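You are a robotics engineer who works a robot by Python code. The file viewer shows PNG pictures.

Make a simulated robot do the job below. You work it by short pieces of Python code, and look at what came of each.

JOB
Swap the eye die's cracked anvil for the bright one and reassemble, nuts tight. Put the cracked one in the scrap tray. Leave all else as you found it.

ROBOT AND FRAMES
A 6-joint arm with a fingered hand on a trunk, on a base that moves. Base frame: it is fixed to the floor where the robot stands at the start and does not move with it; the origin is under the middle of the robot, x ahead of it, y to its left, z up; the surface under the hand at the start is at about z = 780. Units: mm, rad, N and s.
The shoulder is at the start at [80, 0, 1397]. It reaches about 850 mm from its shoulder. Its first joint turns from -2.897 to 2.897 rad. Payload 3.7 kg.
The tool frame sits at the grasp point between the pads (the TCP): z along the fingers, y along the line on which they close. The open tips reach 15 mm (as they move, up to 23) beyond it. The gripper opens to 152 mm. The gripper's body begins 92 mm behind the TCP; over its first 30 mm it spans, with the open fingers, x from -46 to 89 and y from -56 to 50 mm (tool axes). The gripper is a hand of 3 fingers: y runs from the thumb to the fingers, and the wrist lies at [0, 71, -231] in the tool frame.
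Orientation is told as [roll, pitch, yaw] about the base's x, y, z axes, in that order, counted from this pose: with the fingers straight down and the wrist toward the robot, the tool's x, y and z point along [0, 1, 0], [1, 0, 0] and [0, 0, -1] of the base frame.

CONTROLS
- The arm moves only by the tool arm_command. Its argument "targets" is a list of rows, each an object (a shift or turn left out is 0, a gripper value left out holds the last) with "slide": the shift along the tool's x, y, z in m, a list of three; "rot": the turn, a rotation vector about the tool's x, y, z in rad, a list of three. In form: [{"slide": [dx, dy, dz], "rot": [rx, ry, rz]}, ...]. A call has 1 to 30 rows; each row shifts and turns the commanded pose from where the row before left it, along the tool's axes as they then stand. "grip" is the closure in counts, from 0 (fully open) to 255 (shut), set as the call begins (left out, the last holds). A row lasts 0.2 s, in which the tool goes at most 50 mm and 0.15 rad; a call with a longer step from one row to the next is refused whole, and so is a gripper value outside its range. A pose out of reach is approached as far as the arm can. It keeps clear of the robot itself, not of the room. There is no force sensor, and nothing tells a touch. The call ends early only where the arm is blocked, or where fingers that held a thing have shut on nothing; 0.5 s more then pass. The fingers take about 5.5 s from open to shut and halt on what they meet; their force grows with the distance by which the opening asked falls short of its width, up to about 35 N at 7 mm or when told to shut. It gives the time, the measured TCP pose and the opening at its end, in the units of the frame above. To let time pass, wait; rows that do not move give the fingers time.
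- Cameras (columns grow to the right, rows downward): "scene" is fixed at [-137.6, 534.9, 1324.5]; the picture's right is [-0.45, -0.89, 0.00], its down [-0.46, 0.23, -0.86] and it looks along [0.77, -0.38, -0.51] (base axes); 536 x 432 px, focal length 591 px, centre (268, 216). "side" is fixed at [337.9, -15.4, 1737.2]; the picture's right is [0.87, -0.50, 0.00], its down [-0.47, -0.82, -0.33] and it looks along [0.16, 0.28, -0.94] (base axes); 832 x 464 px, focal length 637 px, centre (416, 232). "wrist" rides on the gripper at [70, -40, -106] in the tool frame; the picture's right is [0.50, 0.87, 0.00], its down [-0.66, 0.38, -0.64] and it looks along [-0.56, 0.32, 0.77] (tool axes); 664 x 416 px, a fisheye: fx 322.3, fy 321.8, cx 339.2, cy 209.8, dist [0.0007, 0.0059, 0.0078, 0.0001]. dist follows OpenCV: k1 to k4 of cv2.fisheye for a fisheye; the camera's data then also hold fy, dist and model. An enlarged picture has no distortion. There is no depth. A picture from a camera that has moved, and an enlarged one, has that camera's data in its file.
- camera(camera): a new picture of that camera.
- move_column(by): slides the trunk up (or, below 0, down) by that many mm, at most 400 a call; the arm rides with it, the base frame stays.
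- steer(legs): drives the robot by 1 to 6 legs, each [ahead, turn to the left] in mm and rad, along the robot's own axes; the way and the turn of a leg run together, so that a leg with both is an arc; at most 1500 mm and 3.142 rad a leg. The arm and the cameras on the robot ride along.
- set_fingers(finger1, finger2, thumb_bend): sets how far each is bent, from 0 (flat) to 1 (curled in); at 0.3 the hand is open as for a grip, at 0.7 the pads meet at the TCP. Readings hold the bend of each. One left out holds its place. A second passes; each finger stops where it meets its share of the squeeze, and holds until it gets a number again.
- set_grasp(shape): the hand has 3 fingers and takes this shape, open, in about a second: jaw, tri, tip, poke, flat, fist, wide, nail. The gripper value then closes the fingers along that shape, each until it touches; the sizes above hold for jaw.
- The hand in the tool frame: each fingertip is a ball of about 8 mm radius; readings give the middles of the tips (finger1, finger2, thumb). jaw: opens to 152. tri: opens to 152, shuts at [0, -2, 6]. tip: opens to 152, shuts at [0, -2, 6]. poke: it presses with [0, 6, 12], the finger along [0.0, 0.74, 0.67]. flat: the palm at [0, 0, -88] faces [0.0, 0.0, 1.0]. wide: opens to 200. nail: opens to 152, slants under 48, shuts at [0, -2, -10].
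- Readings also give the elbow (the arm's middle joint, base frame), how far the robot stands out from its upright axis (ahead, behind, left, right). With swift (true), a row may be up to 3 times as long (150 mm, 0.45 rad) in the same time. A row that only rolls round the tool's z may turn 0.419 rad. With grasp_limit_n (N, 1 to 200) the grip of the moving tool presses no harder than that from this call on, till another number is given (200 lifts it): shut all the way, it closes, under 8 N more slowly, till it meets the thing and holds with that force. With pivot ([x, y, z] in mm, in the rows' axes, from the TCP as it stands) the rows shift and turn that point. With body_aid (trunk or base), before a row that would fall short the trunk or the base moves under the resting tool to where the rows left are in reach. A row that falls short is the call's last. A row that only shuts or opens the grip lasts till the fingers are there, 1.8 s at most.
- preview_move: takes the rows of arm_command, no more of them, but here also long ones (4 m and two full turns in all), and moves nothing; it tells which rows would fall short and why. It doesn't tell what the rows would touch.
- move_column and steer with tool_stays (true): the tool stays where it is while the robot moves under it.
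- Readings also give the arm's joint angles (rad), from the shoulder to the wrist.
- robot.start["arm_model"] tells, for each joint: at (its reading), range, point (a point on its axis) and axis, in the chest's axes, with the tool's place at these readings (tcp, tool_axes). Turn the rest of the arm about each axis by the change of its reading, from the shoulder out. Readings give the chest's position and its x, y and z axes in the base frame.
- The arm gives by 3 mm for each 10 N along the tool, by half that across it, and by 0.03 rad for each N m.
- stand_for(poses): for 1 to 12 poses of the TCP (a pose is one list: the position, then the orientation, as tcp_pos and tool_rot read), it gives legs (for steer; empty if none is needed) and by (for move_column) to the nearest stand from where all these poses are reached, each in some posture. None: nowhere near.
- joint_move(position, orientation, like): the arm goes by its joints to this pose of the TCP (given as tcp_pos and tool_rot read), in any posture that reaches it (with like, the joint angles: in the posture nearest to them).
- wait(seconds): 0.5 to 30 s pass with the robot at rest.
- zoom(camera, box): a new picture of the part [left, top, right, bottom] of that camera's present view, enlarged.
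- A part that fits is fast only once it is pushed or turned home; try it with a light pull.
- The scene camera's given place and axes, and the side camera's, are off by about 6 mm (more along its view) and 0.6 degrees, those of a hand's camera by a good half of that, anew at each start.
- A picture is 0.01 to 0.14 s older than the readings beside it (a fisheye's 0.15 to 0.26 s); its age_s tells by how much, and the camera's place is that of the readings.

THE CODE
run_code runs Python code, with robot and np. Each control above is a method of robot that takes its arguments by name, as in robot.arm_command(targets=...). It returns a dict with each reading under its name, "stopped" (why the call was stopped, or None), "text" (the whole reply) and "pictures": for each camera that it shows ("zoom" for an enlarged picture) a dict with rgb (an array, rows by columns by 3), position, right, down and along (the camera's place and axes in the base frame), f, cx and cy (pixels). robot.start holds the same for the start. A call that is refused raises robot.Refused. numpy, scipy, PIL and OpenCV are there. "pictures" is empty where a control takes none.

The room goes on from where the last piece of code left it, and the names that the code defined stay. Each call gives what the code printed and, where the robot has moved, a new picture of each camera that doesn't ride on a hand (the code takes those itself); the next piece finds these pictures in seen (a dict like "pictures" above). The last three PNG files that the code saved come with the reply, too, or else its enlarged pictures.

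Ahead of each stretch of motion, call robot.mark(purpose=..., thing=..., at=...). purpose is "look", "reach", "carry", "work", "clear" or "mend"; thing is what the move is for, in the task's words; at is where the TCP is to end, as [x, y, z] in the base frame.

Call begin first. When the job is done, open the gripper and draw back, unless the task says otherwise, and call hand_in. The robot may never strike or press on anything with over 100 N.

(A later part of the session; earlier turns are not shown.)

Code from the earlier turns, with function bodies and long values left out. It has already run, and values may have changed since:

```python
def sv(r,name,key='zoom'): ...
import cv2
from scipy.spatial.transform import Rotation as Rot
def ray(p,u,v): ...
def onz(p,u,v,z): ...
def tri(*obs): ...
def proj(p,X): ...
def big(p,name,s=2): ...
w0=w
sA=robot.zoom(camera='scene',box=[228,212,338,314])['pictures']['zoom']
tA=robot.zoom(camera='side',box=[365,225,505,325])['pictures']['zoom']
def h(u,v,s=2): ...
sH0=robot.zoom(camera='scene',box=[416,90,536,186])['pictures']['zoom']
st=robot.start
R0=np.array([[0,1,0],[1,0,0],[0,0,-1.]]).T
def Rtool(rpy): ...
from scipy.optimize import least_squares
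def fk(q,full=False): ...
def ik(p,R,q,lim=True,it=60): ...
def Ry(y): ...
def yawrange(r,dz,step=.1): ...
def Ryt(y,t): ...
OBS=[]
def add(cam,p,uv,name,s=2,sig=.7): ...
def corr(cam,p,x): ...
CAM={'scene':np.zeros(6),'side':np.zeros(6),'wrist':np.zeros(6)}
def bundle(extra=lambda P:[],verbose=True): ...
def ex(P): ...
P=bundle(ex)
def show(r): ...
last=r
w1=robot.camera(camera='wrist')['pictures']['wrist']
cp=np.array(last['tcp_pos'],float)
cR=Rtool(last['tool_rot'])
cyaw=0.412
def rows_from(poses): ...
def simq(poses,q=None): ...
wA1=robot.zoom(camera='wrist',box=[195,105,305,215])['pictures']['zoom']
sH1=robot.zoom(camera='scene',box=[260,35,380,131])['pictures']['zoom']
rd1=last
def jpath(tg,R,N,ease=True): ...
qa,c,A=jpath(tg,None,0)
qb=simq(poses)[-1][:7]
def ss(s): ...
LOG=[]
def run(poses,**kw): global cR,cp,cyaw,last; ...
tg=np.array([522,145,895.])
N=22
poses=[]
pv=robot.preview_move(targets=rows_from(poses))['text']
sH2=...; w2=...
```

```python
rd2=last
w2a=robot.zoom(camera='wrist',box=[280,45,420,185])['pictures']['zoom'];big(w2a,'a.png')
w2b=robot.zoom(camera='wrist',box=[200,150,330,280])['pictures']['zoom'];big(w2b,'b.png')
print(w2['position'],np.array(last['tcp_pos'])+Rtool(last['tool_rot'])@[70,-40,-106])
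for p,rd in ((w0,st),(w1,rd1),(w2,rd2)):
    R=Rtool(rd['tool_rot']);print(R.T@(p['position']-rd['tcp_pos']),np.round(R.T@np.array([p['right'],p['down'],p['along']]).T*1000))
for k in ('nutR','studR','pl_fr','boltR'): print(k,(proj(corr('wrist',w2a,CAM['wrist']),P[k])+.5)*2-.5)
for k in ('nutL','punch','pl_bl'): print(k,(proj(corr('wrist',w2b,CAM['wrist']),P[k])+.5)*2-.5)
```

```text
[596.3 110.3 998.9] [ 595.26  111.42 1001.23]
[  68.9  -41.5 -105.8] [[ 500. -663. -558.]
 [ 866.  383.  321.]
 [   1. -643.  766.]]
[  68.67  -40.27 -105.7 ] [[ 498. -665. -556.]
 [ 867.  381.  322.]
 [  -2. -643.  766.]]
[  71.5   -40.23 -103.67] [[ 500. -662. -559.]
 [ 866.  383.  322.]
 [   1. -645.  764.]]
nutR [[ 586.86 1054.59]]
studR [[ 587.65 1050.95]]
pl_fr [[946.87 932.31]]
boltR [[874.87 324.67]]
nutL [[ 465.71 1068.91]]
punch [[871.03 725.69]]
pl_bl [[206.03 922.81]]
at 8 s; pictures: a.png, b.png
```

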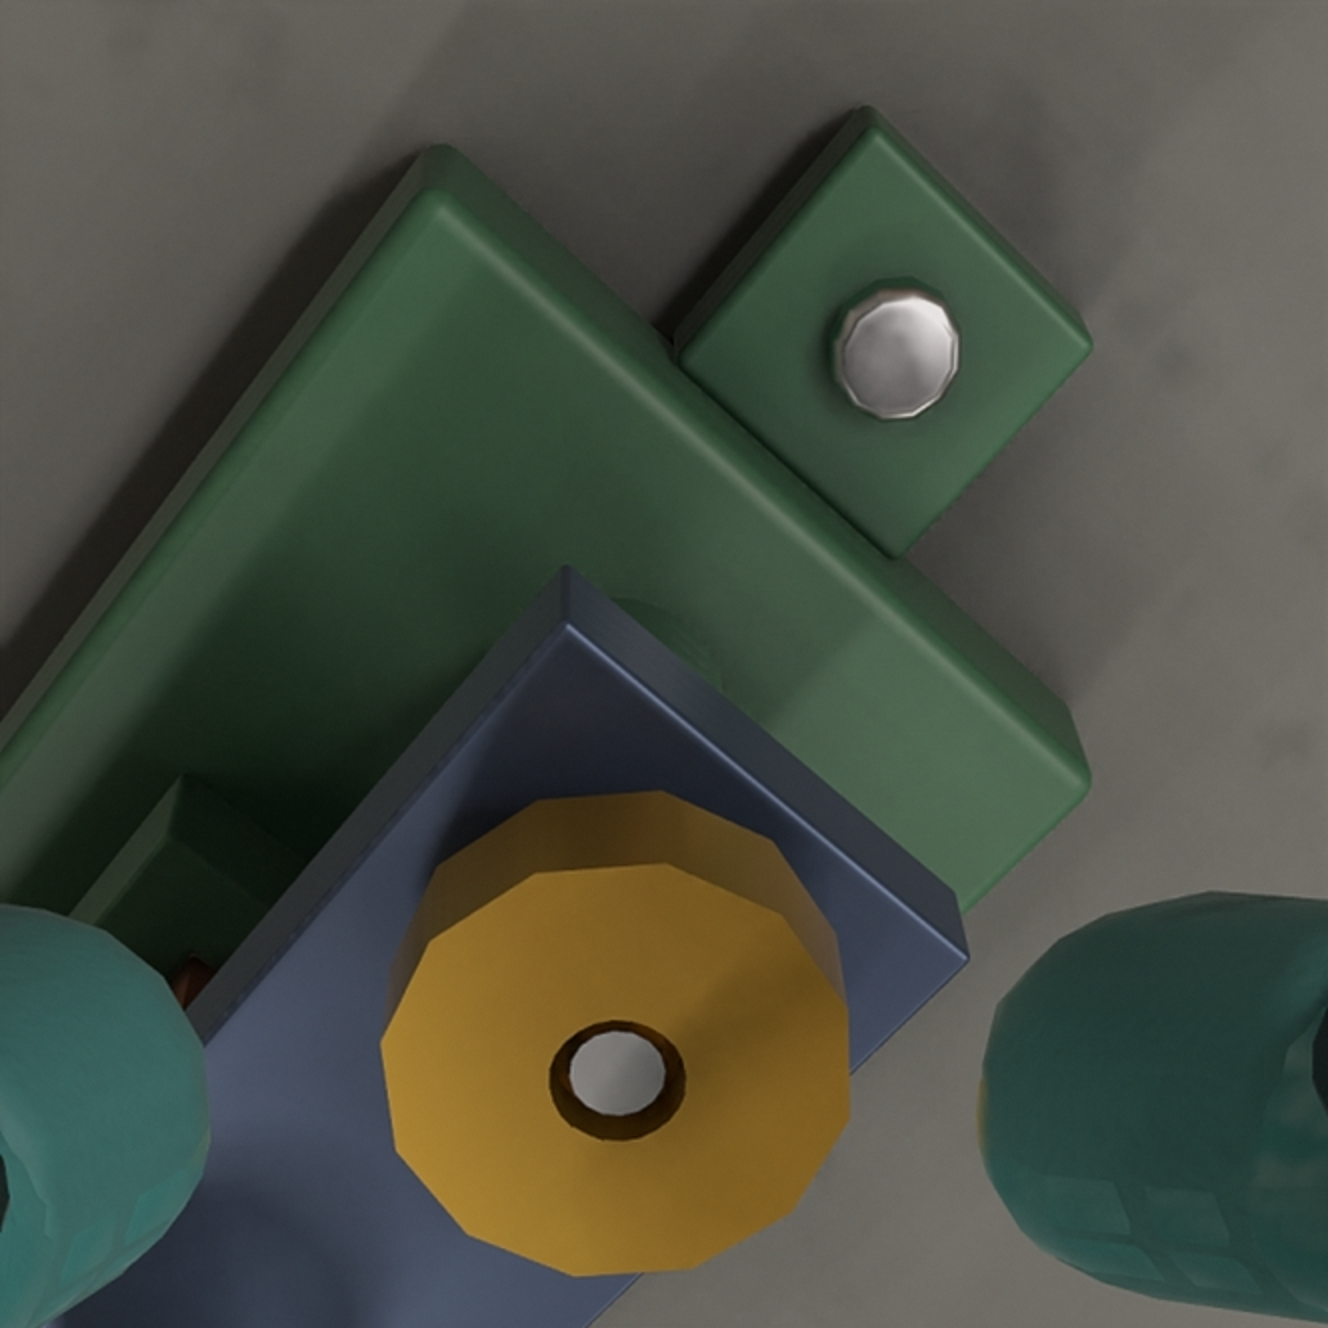

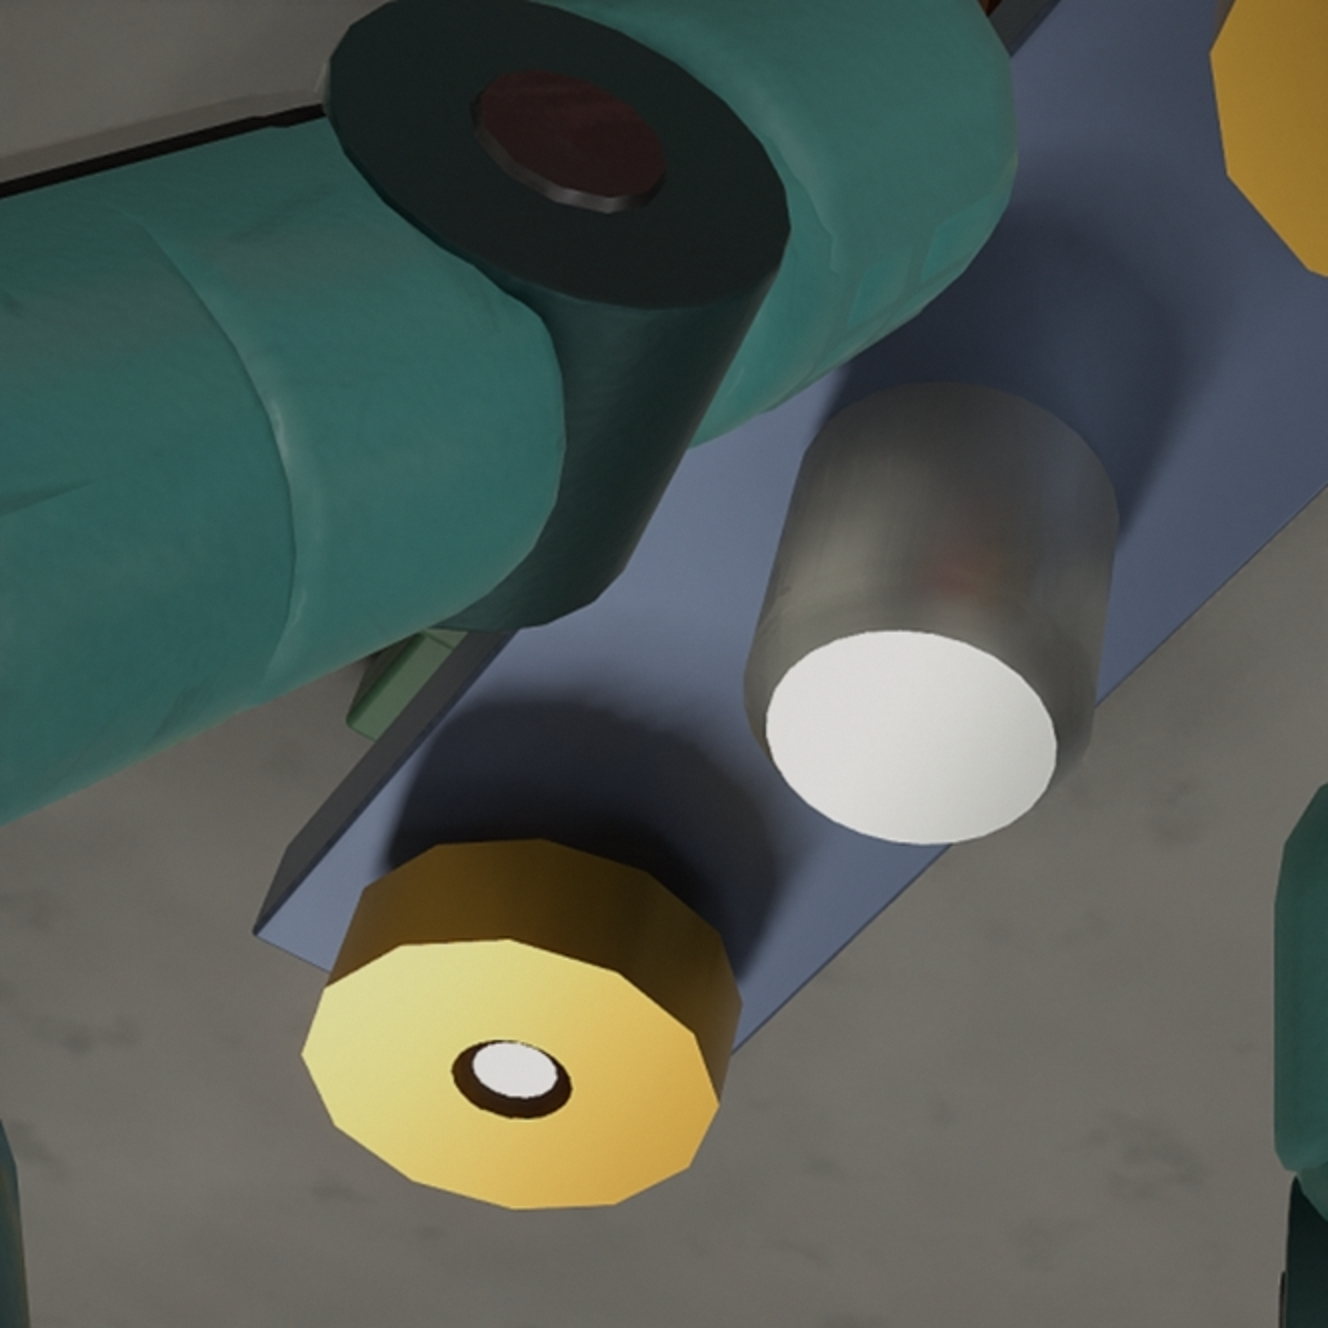

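```python
def ortho(M): U,_,V=np.linalg.svd(M); return U@V
def rv(x): return cv2.Rodrigues(np.array(x,float))[0]
c30,s30=np.cos(np.pi/6),.5;a40=np.radians(40)
MN=np.array([[s30,c30,0],[-c30*np.cos(a40),s30*np.cos(a40),-np.sin(a40)],[-c30*np.sin(a40),s30*np.sin(a40),np.cos(a40)]]).T
TN=np.array([69.7,-40.2,-105.8])
def pM(p): return ortho(np.array([p['right'],p['down'],p['along']]).T)
STN={}  # station: prior pos, prior R, sigma
def fkpose(rd,chest,head):
    p,R=fk(np.array(rd['joint angles']));A=rv([0,0,head]);return chest+A@p,ortho(A@R)
def station(name,rd,pic):
    R2=pM(pic)@MN.T;R1=Rtool(rd['tool_rot']);R=ortho(R1+R2)
    STN[name]=dict(p0=(np.array(rd['tcp_pos'])+pic['position']-R@TN)/2,R0=R,rd=rd,x=np.zeros(6),cp=cp.copy(),cR=cR.copy())
station('s0',st,w0);station('s1',rd1,w1);station('s2',rd2,w2)
OB=[]
def ob(cam,p,uv,name,s=2,sig=1.):
    u,v=h(*uv,s);q=dict(p,position=np.zeros(3),right=np.eye(3)[0],down=np.eye(3)[1],along=np.eye(3)[2])
    d=ray(q,u,v)[1];OB.append((cam,d,name,sig/p['f']*(1 if p.get('model') else d[2])))
for o in OBS:
    if isinstance(o[4],str): ob('s0' if o[0]=='wrist' else o[0],o[1],(o[2],o[3]),o[4],1,o[5])
for k,uv in dict(a3=(525,552),a2=(922,709),a1=(837,930),a4=(462,792),a3b=(590,443),ahole=(690,746)).items(): ob('s1',wA1,uv,k,2,1.5)
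for k,uv in dict(nutR=(618,1080),studR=(618,1073),pl_fr=(969,958),pl_fr_b=(953,888),pl_br=(568,624),boltR=(899,354)).items(): ob('s2',w2a,uv,k,2,1.)
ob('side',tA,(1262,549),'pl_br',2,.7)
for k,uv in dict(nutL=(512,1079),studL=(516,1070),punch=(911,735),pl_bl=(253,934)).items(): ob('s2',w2b,uv,k,2,1.)
# fingertip observations: name=(station, tool xyz)
for i,uv in enumerate([(150,532),(727,398),(950,725)]): ob('scene',sH0,uv,('s0',st['fingertips'][i]),2,4)
for i,uv in enumerate([(123,668),(597,463),(950,722)]): ob('scene',sH1,uv,('s1',rd1['fingertips'][i]),2,4)
for i,uv in enumerate([(688,428),(543,568),(362,420)]): ob('scene',sH2,uv,('s2',rd2['fingertips'][i]),2,4)
FIX={'scene':sA,'side':tA}
def stpose(n,x=None):
    S_=STN[n];x=S_['x'] if x is None else x
    return S_['p0']+x[:3],rv(x[3:])@S_['R0']
def campose(cam,C_=None,X_=None):
    C_=C_ or CAM
    if cam in FIX:
        M=pM(FIX[cam]);x=C_[cam];return FIX[cam]['position']+M@x[:3],M@rv(x[3:])
    p,R=stpose(cam,None if X_ is None else X_[cam]);x=C_['wrist']
    return p+R@(TN+MN@x[:3]),R@MN@rv(x[3:])
def cpic(cam,p):
    o,M=campose(cam);return dict(p,position=o,right=M[:,0],down=M[:,1],along=M[:,2])
def bundle2(extra=lambda P:[]):
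    from collections import Counter
    cnt=Counter(o[2] for o in OB if isinstance(o[2],str));names=sorted(n for n in cnt if cnt[n]>1)
    ob_=[o for o in OB if not isinstance(o[2],str) or o[2] in names];sn=list(STN);X0=[]
    for n in names:
        A=np.zeros((3,3));b=np.zeros(3)
        for o in ob_:
            if isinstance(o[2],str) and o[2]==n:
                c_,M=campose(o[0]);d=M@o[1];W=np.eye(3)-np.outer(d,d);A+=W;b+=W@c_
        X0.append(P[n] if n in P else np.linalg.solve(A,b))
    x0=np.r_[CAM['scene'],CAM['side'],CAM['wrist'],np.ravel([STN[n]['x'] for n in sn]),np.ravel(X0)];k=18+6*len(sn)
    cams=['scene','side']+sn;ci=np.array([cams.index(o[0]) for o in ob_]);D=np.array([o[1] for o in ob_]);SG=np.array([o[3] for o in ob_])
    E1=np.cross([0,1,0],D);E1/=np.linalg.norm(E1,axis=1)[:,None];E2=np.cross(D,E1)
    def un(x): return {'scene':x[:6],'side':x[6:12],'wrist':x[12:18]},dict(zip(sn,x[18:k].reshape(-1,6))),dict(zip(names,x[k:].reshape(-1,3)))
    def res(x):
        C_,X_,P_=un(x);cs=[campose(c_,C_,X_) for c_ in cams]
        O=np.array([c_[0] for c_ in cs])[ci];M=np.array([c_[1] for c_ in cs])[ci];W=[]
        sp={n:stpose(n,X_[n]) for n in sn}
        for o in ob_:
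            if isinstance(o[2],str): W.append(P_[o[2]])
            else: p,R=sp[o[2][0]];W.append(p+R@o[2][1])
        V=np.einsum('nij,ni->nj',M,np.array(W)-O);V/=np.linalg.norm(V,axis=1)[:,None]
        s=np.array([4,4,8,.007,.007,.007]);P_=dict(P_,_sp=sp)
        return np.r_[(V*E1).sum(1)/SG,(V*E2).sum(1)/SG,x[:6]/s,x[6:12]/s,x[12:18]/(s*.55),(x[18:k].reshape(-1,6)/[.6,.6,.6,.0015,.0015,.0015]).ravel(),extra(P_)]
    sol=least_squares(res,x0,x_scale='jac',loss='soft_l1',f_scale=2,max_nfev=30);C_,X_,P_=un(sol.x);CAM.update(C_);P.update(P_)
    for n in sn: STN[n]['x']=X_[n]
    print('cost',round(sol.cost,1),len(sol.fun)-len(x0))
    for c_ in CAM: print(c_,CAM[c_][:3],np.degrees(CAM[c_][3:]))
    n=len(ob_);e=np.hypot(sol.fun[:n],sol.fun[n:2*n])
    print('worst',[(ob_[i][0],ob_[i][2] if isinstance(ob_[i][2],str) else 'tip',round(e[i],1)) for i in np.argsort(-e)[:5]])
    cov=np.linalg.inv(sol.jac.T@sol.jac);sd=np.sqrt(np.diag(cov));print('sd wrist',sd[12:15],np.degrees(sd[15:18]),'sd studR',sd[k+3*names.index('studR'):][:3])
bundle2(ex)
for k in sorted(P): print(k,P[k])
for n in STN: print(n,stpose(n)[0],STN[n]['x'][:3],STN[n]['x'][3:]*1000)
print(fkpose(rd2,np.array([98,19.5,1476.5]),.412)[0],fkpose(rd1,np.array([98,19.5,1476.5]),.412)[0])
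```

```text
cost 15.6 92
scene [1.1  1.34 1.12] [-0.27 -0.19 -0.18]
side [ 2.26 -0.46  1.85] [0.15 0.26 0.06]
wrist [-0.51 -1.31 -2.42] [-0.04 -0.18  0.08]
worst [('scene', 'tip', np.float64(1.3)), ('scene', 'tip', np.float64(1.1)), ('scene', 'a2', np.float64(1.1)), ('side', 'pl_fr', np.float64(0.9)), ('scene', 'pl_fr_b', np.float64(0.9))]
sd wrist [0.73 0.85 0.63] [0.15 0.14 0.12] sd studR [0.59 0.59 0.75]
a1 [694.14 -97.8  806.15]
a2 [680.45 -71.99 806.02]
a3 [645.64 -90.44 805.97]
a3b [646.01 -90.3  782.7 ]
a4 [ 659.66 -116.54  805.81]
ahole [670.04 -94.17 805.22]
boltL [465.02 273.73 792.42]
boltR [533.69 114.93 792.43]
earL_b [471.86 287.02 788.6 ]
earL_f [450.82 277.67 788.96]
earL_fb [450.69 277.79 782.56]
nutL [478.08 243.64 854.99]
nutR [520.59 145.23 854.99]
pl_bl [487.96 264.93 839.95]
pl_br [542.8  137.75 840.19]
pl_fl [455.83 250.95 839.92]
pl_fl_b [455.65 250.83 830.36]
pl_fr [510.6  123.8  839.91]
pl_fr_b [510.85 123.69 830.4 ]
punch [499.55 194.37 863.01]
seat_fl [467.82 210.79 809.66]
seat_fl_b [467.7  210.66 798.19]
seat_fr [489.98 160.25 808.95]
seat_fr_b [489.82 160.01 797.6 ]
studL [478.04 243.62 854.14]
studR [520.57 145.23 854.18]
s0 [ 519.74 -199.44  909.08] [-0.1  -0.11 -0.04] [-0.32  0.34  0.08]
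s1 [652.75  43.91 989.98] [ 0.07  0.27 -0.47] [ 0.59 -0.27  0.52]
s2 [523.96 146.37 894.32] [-0.   -0.13  0.43] [ 0.5   0.11 -0.97]
[524.34 146.07 895.33] [653.63  43.95 988.98]
at 8 s; pictures: none, as the robot has not moved
```

```python
def toolpic(p):
    x=CAM['wrist'];M=MN@rv(x[3:]);return dict(p,position=TN+MN@x[:3],right=M[:,0],down=M[:,1],along=M[:,2])
def onplane(p,uv,n,d0):
    o,d=ray(p,*uv);n=np.array(n,float);return o+d*(d0-o@n)/(d@n)
print('thumb distal joint',onplane(toolpic(w2b),h(570,135),[1,0,0],10.5),'mid',onplane(toolpic(w2),h(332,381),[1,0,0],11.5))
q=onplane(toolpic(w2),h(893,291),[.5,-.866,0],10.5);print('f1',q@[.866,.5,0],q[2])
q=onplane(toolpic(w2),h(1029,380),[.5,-.866,0],11.5);print('f1 mid',q@[.866,.5,0],q[2])
def poly(p,uvs,z,c):
    V=np.array([onz(p,*h(*uv),z) for uv in uvs])-c
    print(np.hypot(V[:,0],V[:,1]),np.degrees(np.arctan2(V[:,1],V[:,0]))%30)
poly(cpic('s2',w2a),[(381,1044),(429,938),(538,872),(668,863),(785,915),(848,1010),(850,1116),(794,1208),(696,1268),(577,1276),(468,1234),(394,1149)],855,P['nutR'])
poly(cpic('s2',w2b),[(302,1053),(325,988),(402,945),(510,939),(617,970),(695,1034),(719,1105),(690,1167),(615,1205),(512,1209),(411,1181),(335,1126)],855,P['nutL'])
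poly(cpic('s2',w2a),[(549,1080),(686,1080),(618,1020),(618,1140)],855,P['nutR'])
poly(cpic('s2',w2a),[(570,1073),(666,1073)],854.2,P['studR'])
poly(cpic('side',tA),[(784,339),(900,339),(771,345),(912,345)],862,P['punch'])
cp=np.array([524.0,146.3,894.7])
NR=np.array([520.6,145.2,0]);NL=np.array([478.05,243.6,0]);Z=np.array([0,0,1.])
poses=[(NR+857*Z,Ry(-2.62))]+[(NR+857*Z,Ry(y)) for y in np.linspace(-2.62,3.14,25)[1:]]
print(simq(poses));print(robot.preview_move(targets=rows_from(poses))['text'])
```

```text
thumb distal joint [ 10.5  -40.25 -17.56] mid [ 11.5  -58.6  -46.88]
f1 47.25035920610037 -12.824896733636123
f1 mid 57.81416356595359 -46.34291282304044
[14.92 15.06 14.86 14.86 14.96 14.89 14.93 14.93 15.14 15.03 15.02 15.09] [24.   23.45 22.96 22.92 22.46 22.87 23.64 24.28 24.31 24.05 23.72 23.27]
[14.86 14.85 14.82 14.84 15.   14.93 14.97 15.13 15.21 15.09 15.15 15.03] [23.06 23.5  23.18 23.12 23.64 22.63 22.72 22.99 23.25 22.92 23.4  24.24]
[4.31 4.26 4.19 4.38] [4.02 3.45 4.29 4.52]
[3.01 3.02] [3.25 4.23]
[ 9.04  8.84 11.07 10.7 ] [28.39  1.46  3.66 26.03]
[[ 0.21 -0.    0.    1.53  0.27 -0.87  2.71  0.  ]
 [ 0.27  0.02  0.    1.5   0.47 -0.97  2.37  0.  ]
 [ 0.31  0.05  0.    1.46  0.59 -1.11  2.09  0.  ]
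 [ 0.33  0.1   0.    1.4   0.67 -1.26  1.85  0.  ]
 [ 0.35  0.15  0.    1.34  0.7  -1.41  1.63  0.  ]
 [ 0.35  0.2   0.    1.26  0.7  -1.55  1.44  0.  ]
 [ 0.34  0.26  0.    1.18  0.66 -1.67  1.24  0.  ]
 [ 0.32  0.32  0.    1.1   0.6  -1.78  1.05  0.  ]
 [ 0.3   0.37  0.    1.02  0.51 -1.87  0.85  0.  ]
 [ 0.26  0.41  0.    0.94  0.4  -1.93  0.64  0.  ]
 [ 0.23  0.45  0.    0.88  0.28 -1.97  0.43  0.  ]
 [ 0.19  0.47  0.    0.84  0.14 -2.    0.21  0.  ]
 [ 0.15  0.48  0.    0.83 -0.   -2.   -0.    0.  ]
 [ 0.11  0.47  0.    0.84 -0.14 -2.   -0.21  0.  ]
 [ 0.08  0.45  0.    0.88 -0.28 -1.97 -0.43  0.  ]
 [ 0.04  0.41  0.    0.94 -0.4  -1.93 -0.64  0.  ]
 [ 0.01  0.37  0.    1.02 -0.51 -1.86 -0.85  0.  ]
 [-0.02  0.32  0.    1.1  -0.6  -1.78 -1.05  0.  ]
 [-0.03  0.26  0.    1.18 -0.66 -1.67 -1.24  0.  ]
 [-0.04  0.2   0.    1.26 -0.7  -1.55 -1.44  0.  ]
 [-0.04  0.15  0.    1.34 -0.7  -1.41 -1.64  0.  ]
 [-0.03  0.1   0.    1.4  -0.67 -1.26 -1.85  0.  ]
 [-0.    0.05  0.    1.46 -0.59 -1.11 -2.09  0.  ]
 [ 0.04  0.02  0.    1.5  -0.47 -0.97 -2.37  0.  ]
 [ 0.09 -0.    0.    1.53 -0.27 -0.87 -2.71  0.  ]]
every row is in reach
fingertips at the last pose, as now bent (base frame): [[504.0, 118.0, 851.0], [504.0, 172.0, 851.0], [551.0, 145.0, 851.0]]
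at 8 s; pictures: scene, side
```

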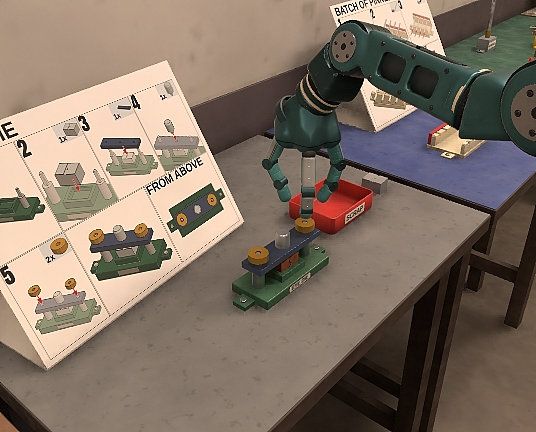

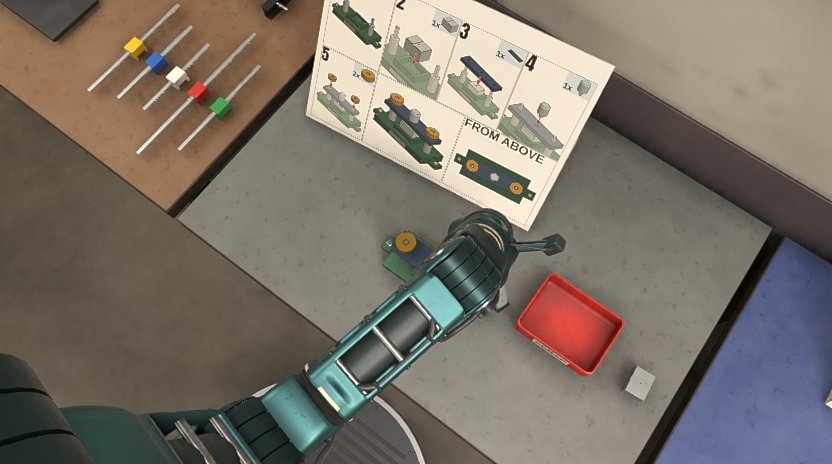

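```python
robot.mark(purpose='reach',thing='right nut of the eye die',at=[524,146,895])
r=robot.steer(legs=[[-22,0]],tool_stays=True);print(r['text']);last=r
def wz(X,half,name=None,s=2):
    # wrist zoom round the world point X
    p=robot.camera(camera='wrist')['pictures']['wrist'];u,v=proj(corr('wrist',p,CAM['wrist']),X)[0]
    u=np.clip(u,half,664-half);v=np.clip(v,half,416-half)
    z=robot.zoom(camera='wrist',box=[int(u-half),int(v-half),int(u+half),int(v+half)])['pictures']['zoom']
    if name: big(z,name,s)
    return z
w3=robot.zoom(camera='wrist',box=[200,55,420,275])['pictures']['zoom'];big(w3,'a.png');rd3=last
```

```text
clock: 9.9
tcp_pos: [523.7, 147.8, 894.5]
tool_rot: [0.003, 0.003, -2.551]
grip_width: 45.4
shape: jaw
bend: [0.58, 0.58, 0.58]
fingertips: [[27.1, 15.5, 5.9], [-27.5, 15.9, 6.3], [0.1, -30.7, 6.5]]
joint angles: [0.209, 0.061, 0.0, 1.593, 0.293, -1.012, 2.677]
elbow: [205.2, 54.8, 1138.1]
trunk travel left (down, up): [-837.0, 3.0]
robot x, y, heading: [77.0, 9.8, 0.413]
stands out: [536.0, 268.0, 304.0, 304.0]
chest position: [77.1, 11.4, 1476.1]
chest axes: [[0.9169, 0.3992, 0.0007], [-0.3992, 0.9169, 0.0], [-0.0006, -0.0002, 1.0]]
at 10 s; pictures: scene, side, a.png
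```

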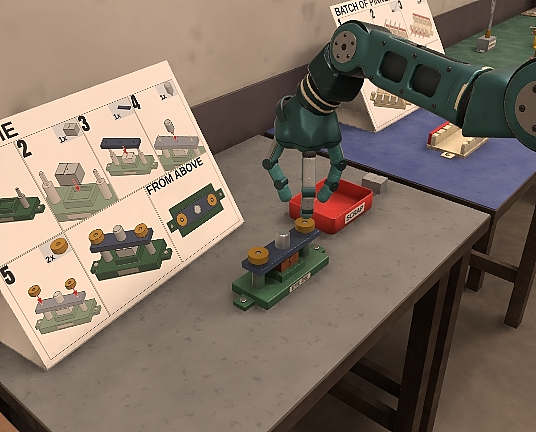

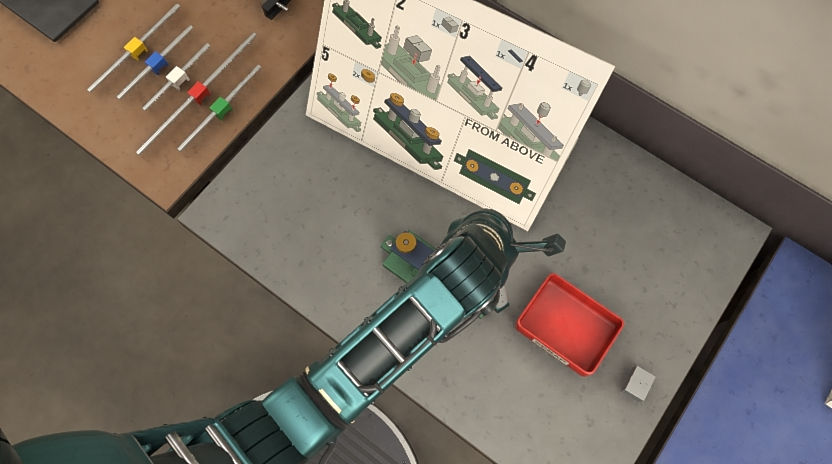

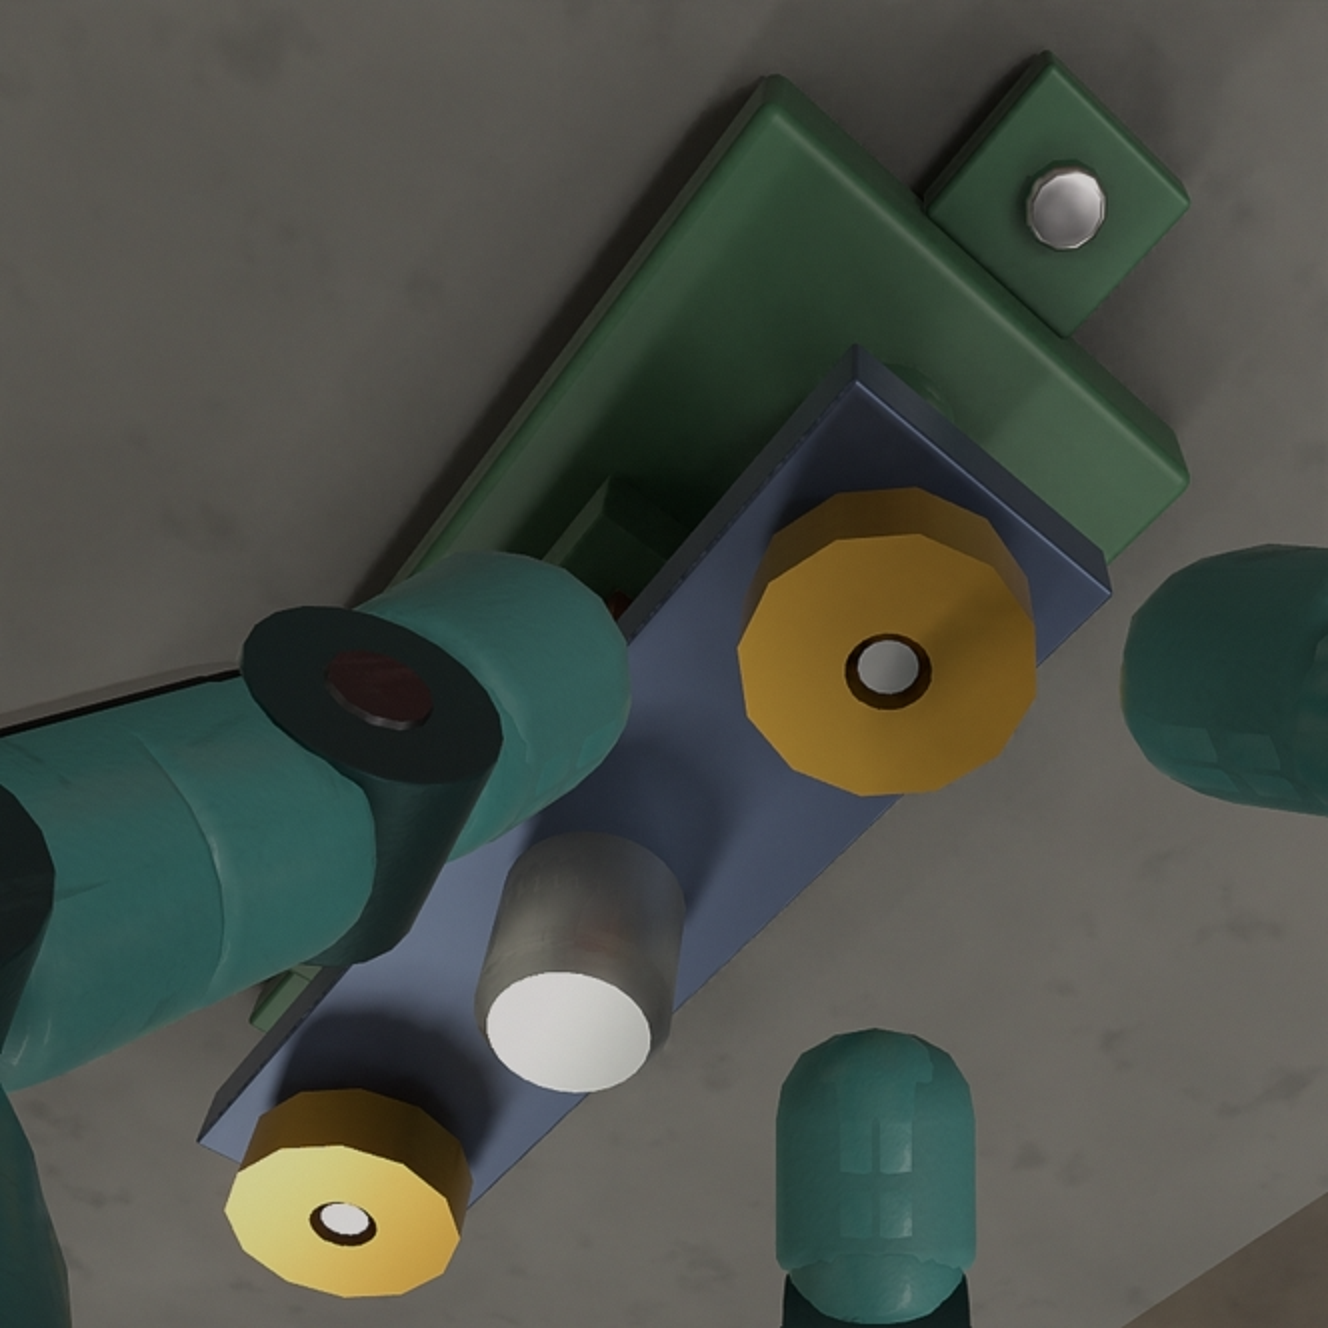

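```python
def pnp(obs,rd=None,ret=False):
    # obs: list of (pic,(u,v) in 2x picture,world point)
    rd=rd or last;pic=obs[0][0];R0_=ortho(pM(pic)@MN.T+Rtool(rd['tool_rot']));p0=(np.array(rd['tcp_pos'])+pic['position']-R0_@TN)/2
    def res(x):
        R=rv(x[3:])@R0_;p=p0+x[:3]
        return np.r_[np.ravel([proj(toolpic(q),R.T@((P[X] if isinstance(X,str) else X)-p))[0]-h(*uv) for q,uv,X in obs]),x[:3]/.8,x[3:]/.0015]
    s=least_squares(res,np.zeros(6),x_scale=[1,1,1,.01,.01,.01]);p=p0+s.x[:3];R=rv(s.x[3:])@R0_
    print('pnp',p,'-cmd',p-cp,(Rot.from_matrix(R@cR.T).as_rotvec()*1000).round(1),'res',np.abs(s.fun[:-6]).max().round(1))
    return p,R
o3=dict(nutR=(888,671),studR=(888,666),pl_fr=(1111,594),pl_br=(856,381),boltR=(1067,208),nutL=(343,1224),punch=(568,1031),pl_bl=(198,1140))
p3,R3=pnp([(w3,uv,k) for k,uv in o3.items()])
station('s3',rd3,w3)
for k,uv in o3.items(): ob('s3',w3,uv,k)
cp=p3.copy()
def line(p,yaw=None,n=None,v=25,w=.14,ease=True,R=None):
    p=np.array(p,float);yaw=cyaw if yaw is None else yaw
    k=1.5 if ease else 1
    n=n or int(max(2,np.ceil(k*np.linalg.norm(p-cp)/v),np.ceil(abs(yaw-cyaw)/w)))
    return [(cp+(p-cp)*(ss(s) if ease else s),Ry(cyaw+(yaw-cyaw)*s)) for s in np.linspace(0,1,n+1)[1:]]
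def cnt(w): return int(round(255*(1-w/151.0)))
robot.mark(purpose='reach',thing='right nut of the eye die',at=[520.6,145.2,856.5])
r=run(line(NR+856.5*Z,-2.644,n=7),grip=cnt(39))
w4=robot.zoom(camera='wrist',box=[200,75,440,315])['pictures']['zoom'];big(w4,'a.png');rd4=last
def sz(X,name,half=45,s=2,cam='scene'):
    u,v=proj(cpic(cam,st['pictures'][cam]),X)[0];hv=half*(.8 if cam=='scene' else .55)
    z=robot.zoom(camera=cam,box=[int(u-half),int(v-hv),int(u+half),int(v+hv)])['pictures']['zoom']
    if name: big(z,name,s)
    return z
s4=sz(P['nutR'],'b.png');print(r['fingertips'])
```

```text
pnp [524.3  145.83 894.03] -cmd [ 0.3  -0.47 -0.67] [ 0.4 -3.7 -0.7] res 0.6
t 11.5   cmd [520.6 145.2 856.5] -2.644 err [-0.1  0.9  0.6] [ 1.  0. -2.] w 39.6 q [0.19, 0.058, 0.0, 1.456, 0.236, -0.846, 2.773] tr 3.0
[[24.0, 14.3, 5.4], [-24.4, 14.2, 5.9], [0.6, -28.4, 6.2]]
at 12 s; pictures: scene, side, a.png, b.png
```

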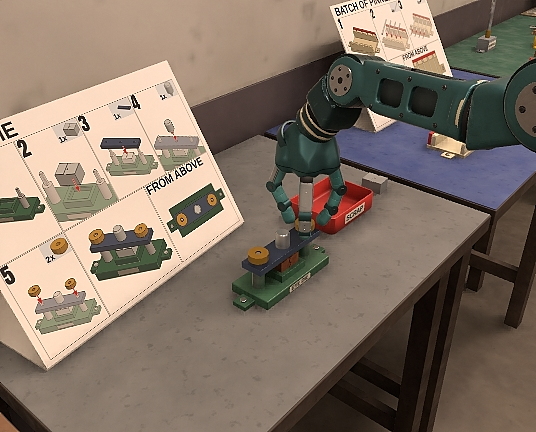

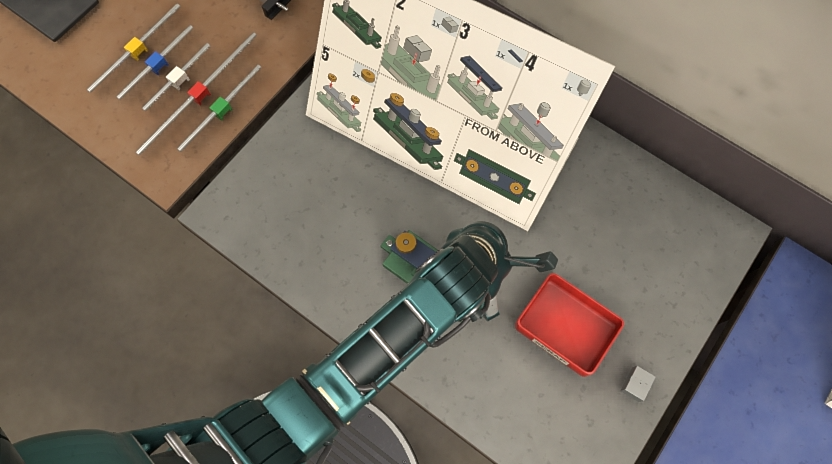

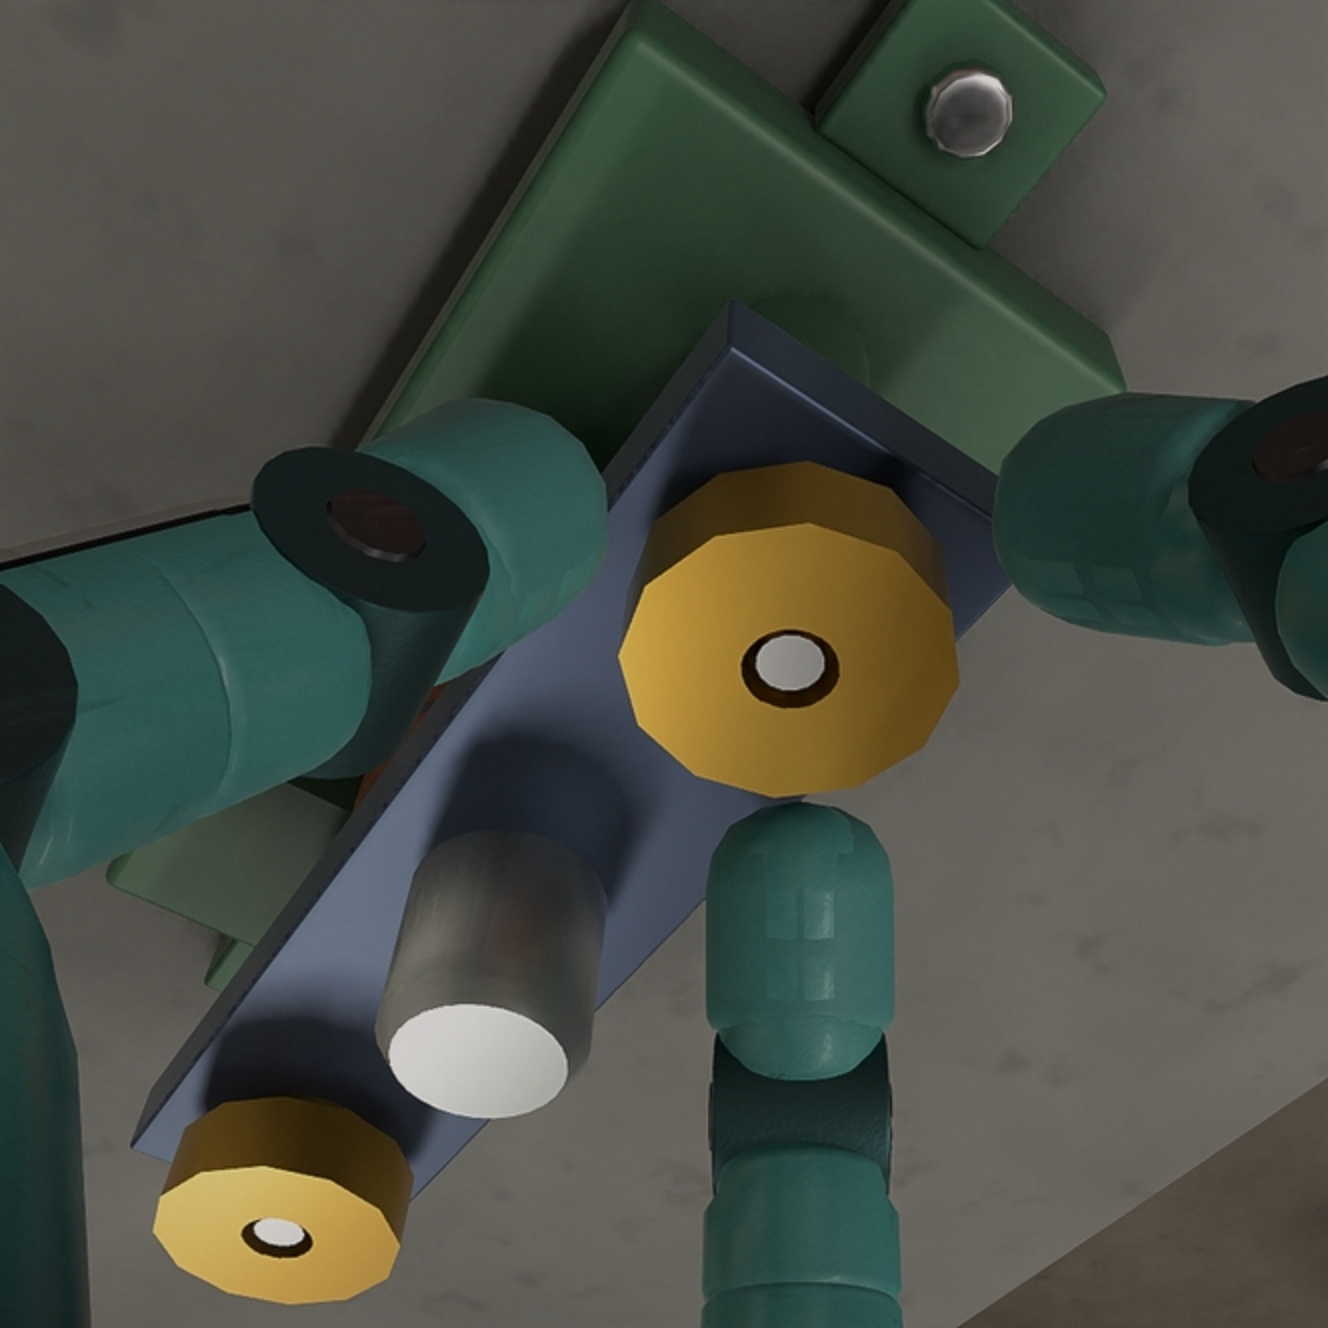

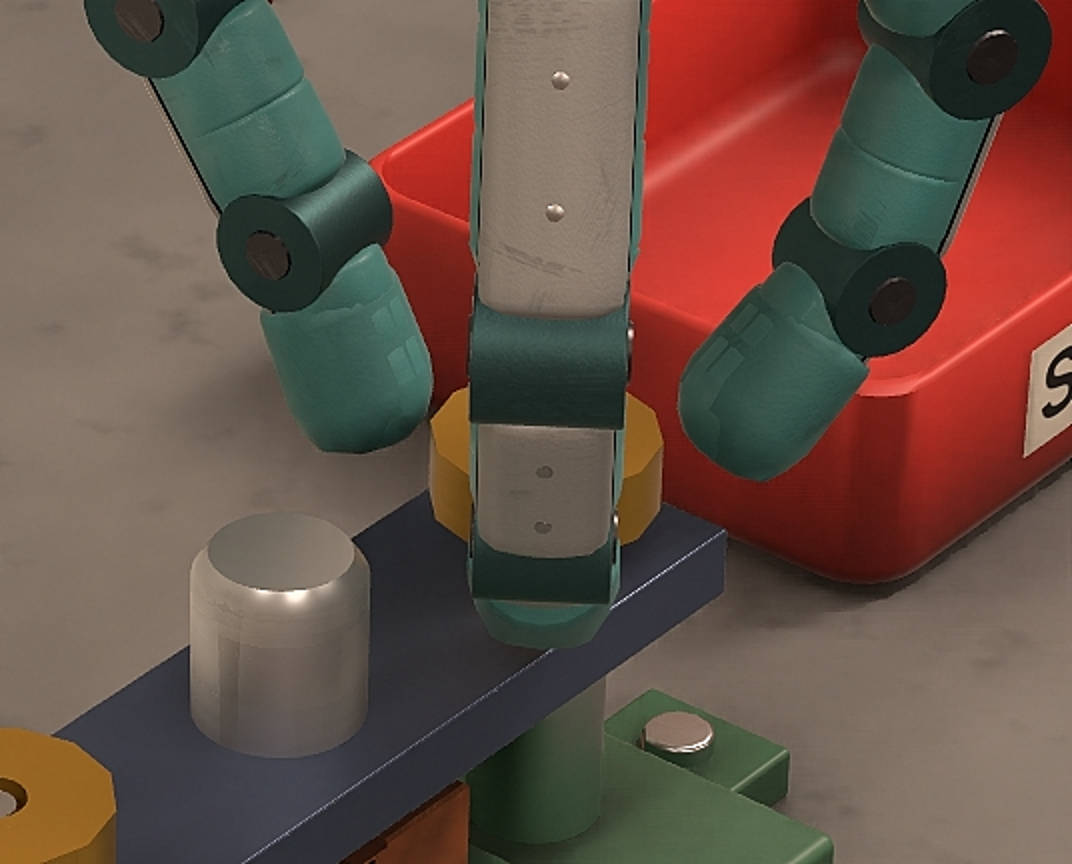

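```python
o4=dict(nutR=(791,668),studR=(791,662),pl_br=(732,347),boltR=(969,113),nutL=(277,1238),studL=(279,1232),punch=(478,1059),pl_bl=(131,1147))
station('s4',rd4,w4)
for k,uv in o4.items(): ob('s4',w4,uv,k)
print((proj(toolpic(w4),np.array(rd4['fingertips']))+.5)*2-.5, 8*2*w4['f']/((np.array(rd4['fingertips'])-TN)@MN[:,2]))
ex0=ex
def ex(P):
    o=ex0(P);o[0]=(P['a3b'][2]-780)/5
    return o
for i,uv in enumerate([(756,402),(546,575),(358,378)]): ob('scene',s4,uv,('s4',rd4['fingertips'][i]),2,6)
d2=np.array([-c30,s30,0])
ob('s4',w4,(800,888),('s4',d2*28.2+[0,0,6]),2,1.5)
ob('s3',w3,(875.5,1122),('s3',d2*31.3+[0,0,6]),2,1.5)
bundle2(ex)
for k in ('nutR','nutL','pl_fr','a3b'): print(k,P[k])
for n in STN: print(n,stpose(n)[0],STN[n]['x'][:3],STN[n]['x'][3:]*1000)
p,R=stpose('s4');print(R.T@(P['nutR']-p))
```

```text
[[1086.85  523.11]
 [ 791.82  881.4 ]
 [ 497.07  507.73]] [98.7  81.37 98.77]
cost 37.6 134
scene [-2.09  1.28  0.97] [-0.3  -0.04 -0.09]
side [ 2.92 -1.31  2.93] [0.15 0.25 0.26]
wrist [-1.49 -2.1  -2.42] [-0.07 -0.1   0.14]
worst [('scene', 'a2', np.float64(1.3)), ('scene', 'tip', np.float64(1.2)), ('s4', 'boltR', np.float64(1.2)), ('scene', 'tip', np.float64(1.1)), ('scene', 'tip', np.float64(1.0))]
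sd wrist [0.43 0.46 0.48] [0.14 0.13 0.1 ] sd studR [0.45 0.4  0.59]
nutR [521.3  145.85 854.17]
nutL [479.09 244.44 854.18]
pl_fr [511.2  124.46 839.06]
a3b [645.77 -90.06 781.92]
s0 [ 519.8  -199.42  908.88] [-0.04 -0.09 -0.23] [-0.26  0.15 -0.15]
s1 [653.02  44.1  989.8 ] [ 0.34  0.47 -0.65] [ 0.73 -0.66  0.68]
s2 [523.97 146.58 894.07] [0.01 0.08 0.19] [ 0.61  0.25 -3.53]
s3 [524.35 146.05 893.86] [ 0.3  -0.61 -0.41] [-0.11  0.07 -1.28]
s4 [520.   145.6  857.76] [-0.79  0.08  1.85] [ 0.15 -0.36  8.38]
[ 0.42 -1.26  3.59]
at 12 s; pictures: none, as the robot has not moved
```

```python
w4b=robot.zoom(camera='wrist',box=[200,75,440,315])['pictures']['zoom']
def track(p1,p2,uv,hw=24,sr=25):
    u,v=map(lambda a:int(round(a)),h(*uv));g1=cv2.cvtColor(p1['rgb'],cv2.COLOR_RGB2GRAY);g2=cv2.cvtColor(p2['rgb'],cv2.COLOR_RGB2GRAY)
    a=np.array([[[*h(*uv)]]],np.float32);b,_,_=cv2.calcOpticalFlowPyrLK(g1,g2,a,None,winSize=(2*hw+1,)*2,maxLevel=2)
    return (b.ravel()+.5)*2-.5
for k,uv in o4.items(): print(k,track(w4,w4b,uv)-uv)
print(w4['position'],w4b['position'],w4['f'],w4['cx'],w4['cy'],w3['f'],w3['cx'],w3['cy'])
for n in STN: 
    rd=STN[n]['rd'];print(n,rd['tool_rot'],Rot.from_matrix(stpose(n)[1]@R0.T).as_euler('xyz').round(4).tolist())
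```

```text
nutR [-0.  0.]
studR [-0.  0.]
pl_br [0.09 0.04]
boltR [0.02 0.  ]
nutL [-0.02 -0.01]
studL [-0.02 -0.01]
punch [-2.74 -1.18]
pl_bl [-0.02  0.1 ]
[589.7 102.6 960.4] [589.7 102.6 960.4] 790.5 390.2 377.1 850.3 427.2 476.8
s0 [0.0, 0.0, 0.0] [-0.0007, 0.0003, -0.0002]
s1 [0.0, 0.0, 0.412] [0.001, -0.0018, 0.4118]
s2 [0.003, 0.003, -2.551] [0.001, 0.0028, -2.5542]
s3 [0.003, 0.003, -2.551] [0.0019, 0.0032, -2.5521]
s4 [-0.001, 0.0, -2.646] [-0.0015, -0.0001, -2.6379]
at 12 s; pictures: 053_zoom.png
```

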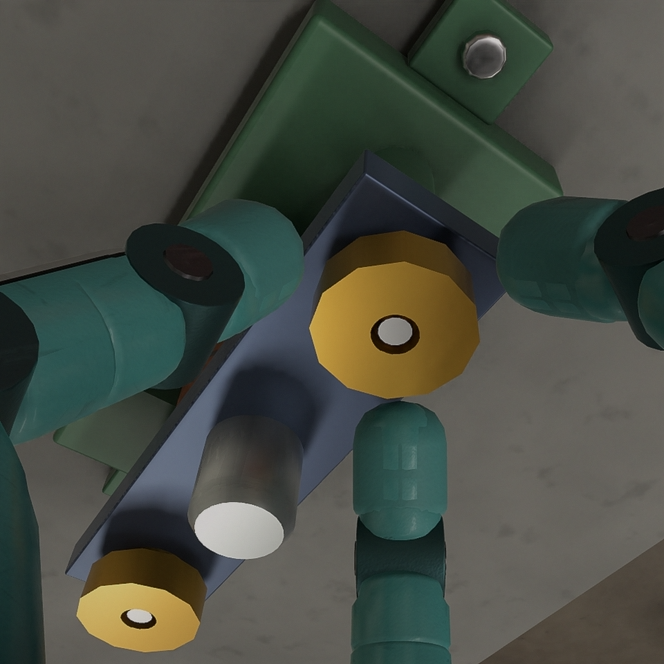

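```python
import types
def retune(f,old,new):
    f.__code__=f.__code__.replace(co_consts=tuple(new if (type(c)==type(old) and c==old) else c for c in f.__code__.co_consts))
# my own fit functions: loosen the pose priors
PRI=np.array([.8,.8,.8,.004,.004,.004])
def bundle2(extra=lambda P:[]):
    from collections import Counter
    cn=Counter(o[2] for o in OB if isinstance(o[2],str));names=sorted(n for n in cn if cn[n]>1)
    ob_=[o for o in OB if not isinstance(o[2],str) or o[2] in names];sn=list(STN);X0=[]
    for n in names:
        A=np.zeros((3,3));b=np.zeros(3)
        for o in ob_:
            if isinstance(o[2],str) and o[2]==n:
                c_,M=campose(o[0]);d=M@o[1];W=np.eye(3)-np.outer(d,d);A+=W;b+=W@c_
        X0.append(P[n] if n in P else np.linalg.solve(A,b))
    x0=np.r_[CAM['scene'],CAM['side'],CAM['wrist'],np.ravel([STN[n]['x'] for n in sn]),np.ravel(X0)];k=18+6*len(sn)
    cams=['scene','side']+sn;ci=np.array([cams.index(o[0]) for o in ob_]);D=np.array([o[1] for o in ob_]);SG=np.array([o[3] for o in ob_])
    E1=np.cross([0,1,0],D);E1/=np.linalg.norm(E1,axis=1)[:,None];E2=np.cross(D,E1)
    def un(x): return {'scene':x[:6],'side':x[6:12],'wrist':x[12:18]},dict(zip(sn,x[18:k].reshape(-1,6))),dict(zip(names,x[k:].reshape(-1,3)))
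    def res(x):
        C_,X_,P_=un(x);cs=[campose(c_,C_,X_) for c_ in cams]
        O=np.array([c_[0] for c_ in cs])[ci];M=np.array([c_[1] for c_ in cs])[ci];W=[]
        sp={n:stpose(n,X_[n]) for n in sn}
        for o in ob_:
            if isinstance(o[2],str): W.append(P_[o[2]])
            else: p,R=sp[o[2][0]];W.append(p+R@o[2][1])
        V=np.einsum('nij,ni->nj',M,np.array(W)-O);V/=np.linalg.norm(V,axis=1)[:,None]
        s=np.array([4,4,8,.007,.007,.007]);P_=dict(P_,_sp=sp)
        return np.r_[(V*E1).sum(1)/SG,(V*E2).sum(1)/SG,x[:6]/s,x[6:12]/s,x[12:18]/(s*.55),(x[18:k].reshape(-1,6)/PRI).ravel(),extra(P_)]
    sol=least_squares(res,x0,x_scale='jac',loss='soft_l1',f_scale=2,max_nfev=25);C_,X_,P_=un(sol.x);CAM.update(C_);P.update(P_)
    for n in sn: STN[n]['x']=X_[n]
    print('cost',round(sol.cost,1),len(sol.fun)-len(x0),'wrist',CAM['wrist'][:3],np.degrees(CAM['wrist'][3:]))
    n=len(ob_);e=np.hypot(sol.fun[:n],sol.fun[n:2*n])
    print('worst',[(ob_[i][0],ob_[i][2] if isinstance(ob_[i][2],str) else 'tip',round(float(e[i]),1)) for i in np.argsort(-e)[:4]])
def pnp(obs,rd=None):
    rd=rd or last;pic=obs[0][0];R0_=ortho(pM(pic)@MN.T+Rtool(rd['tool_rot']));p0=(np.array(rd['tcp_pos'])+pic['position']-R0_@TN)/2
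    def res(x):
        R=rv(x[3:])@R0_;p=p0+x[:3]
        return np.r_[np.ravel([proj(toolpic(q),R.T@((P[X] if isinstance(X,str) else X)-p))[0]-h(*uv) for q,uv,X in obs])/.7,x/PRI]
    s=least_squares(res,np.zeros(6),x_scale=[1,1,1,.01,.01,.01]);p=p0+s.x[:3];R=rv(s.x[3:])@R0_
    print('pnp',p,'-cmd',p-cp,(Rot.from_matrix(R@cR.T).as_rotvec()*1000).round(1),'res',np.abs(s.fun[:-6]).max().round(1))
    return p,R
bundle2(ex)
for k in ('nutR','nutL','pl_fr','a3b'): print(k,P[k])
for n in STN: print(n,stpose(n)[0],STN[n]['x'][:3],STN[n]['x'][3:]*1000)
p,R=stpose('s4');print(R.T@(P['nutR']-p))
NR=P['nutR']*[1,1,0];NL=P['nutL']*[1,1,0]
r=run(line(NR+(P['nutR'][2]+1.5)*Z,-2.47,n=2))
def grip(g,n=1,**kw): return run([(cp.copy(),cR.copy())]*n,grip=g,**kw)
robot.mark(purpose='work',thing='right nut: grip and unscrew',at=list(map(float,cp)))
r=grip(255);print(r['fingertips'])
w5=robot.zoom(camera='wrist',box=[200,75,440,315])['pictures']['zoom'];big(w5,'a.png');rd5=last
s5=sz(P['nutR'],'b.png')
```

```text
cost 24.1 134 wrist [-1.55 -1.99 -2.49] [-0.02 -0.1   0.09]
worst [('scene', 'a2', 1.3), ('scene', 'tip', 1.1), ('side', 'pl_fr', 1.0), ('scene', 'tip', 1.0)]
nutR [521.38 145.94 854.22]
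nutL [479.19 244.59 854.23]
pl_fr [511.29 124.57 839.11]
a3b [645.97 -89.97 781.78]
s0 [ 519.95 -199.35  908.88] [ 0.11 -0.03 -0.24] [-0.71 -0.37 -1.09]
s1 [652.88  44.02 989.73] [ 0.19  0.38 -0.72] [ 1.76 -2.24  2.36]
s2 [523.9  146.55 893.98] [-0.07  0.05  0.1 ] [ 2.19  0.32 -5.62]
s3 [524.3  146.05 893.79] [ 0.25 -0.62 -0.48] [ 0.91  0.34 -3.58]
s4 [520.12 145.64 857.92] [-0.67  0.12  2.  ] [-0.3  -0.93  9.26]
[ 0.35 -1.25  3.69]
t 12.3   cmd [521.38 145.94 855.72] -2.47 err [0.12 0.36 0.38] [-2. -1.  0.] w 39.6 q [0.223, 0.075, 0.0, 1.431, 0.387, -0.902, 2.512] tr 3.0
t 14.0   cmd [521.38 145.94 855.72] -2.47 err [-0.28  0.96 -0.02] [ 0.  0. -2.] w 25.5 q [0.223, 0.075, 0.0, 1.428, 0.387, -0.901, 2.512] tr 3.0
[[17.3, 10.0, 5.6], [-17.2, 10.0, 4.5], [0.7, -19.8, 5.3]]
at 14 s; pictures: scene, side, a.png, b.png
```

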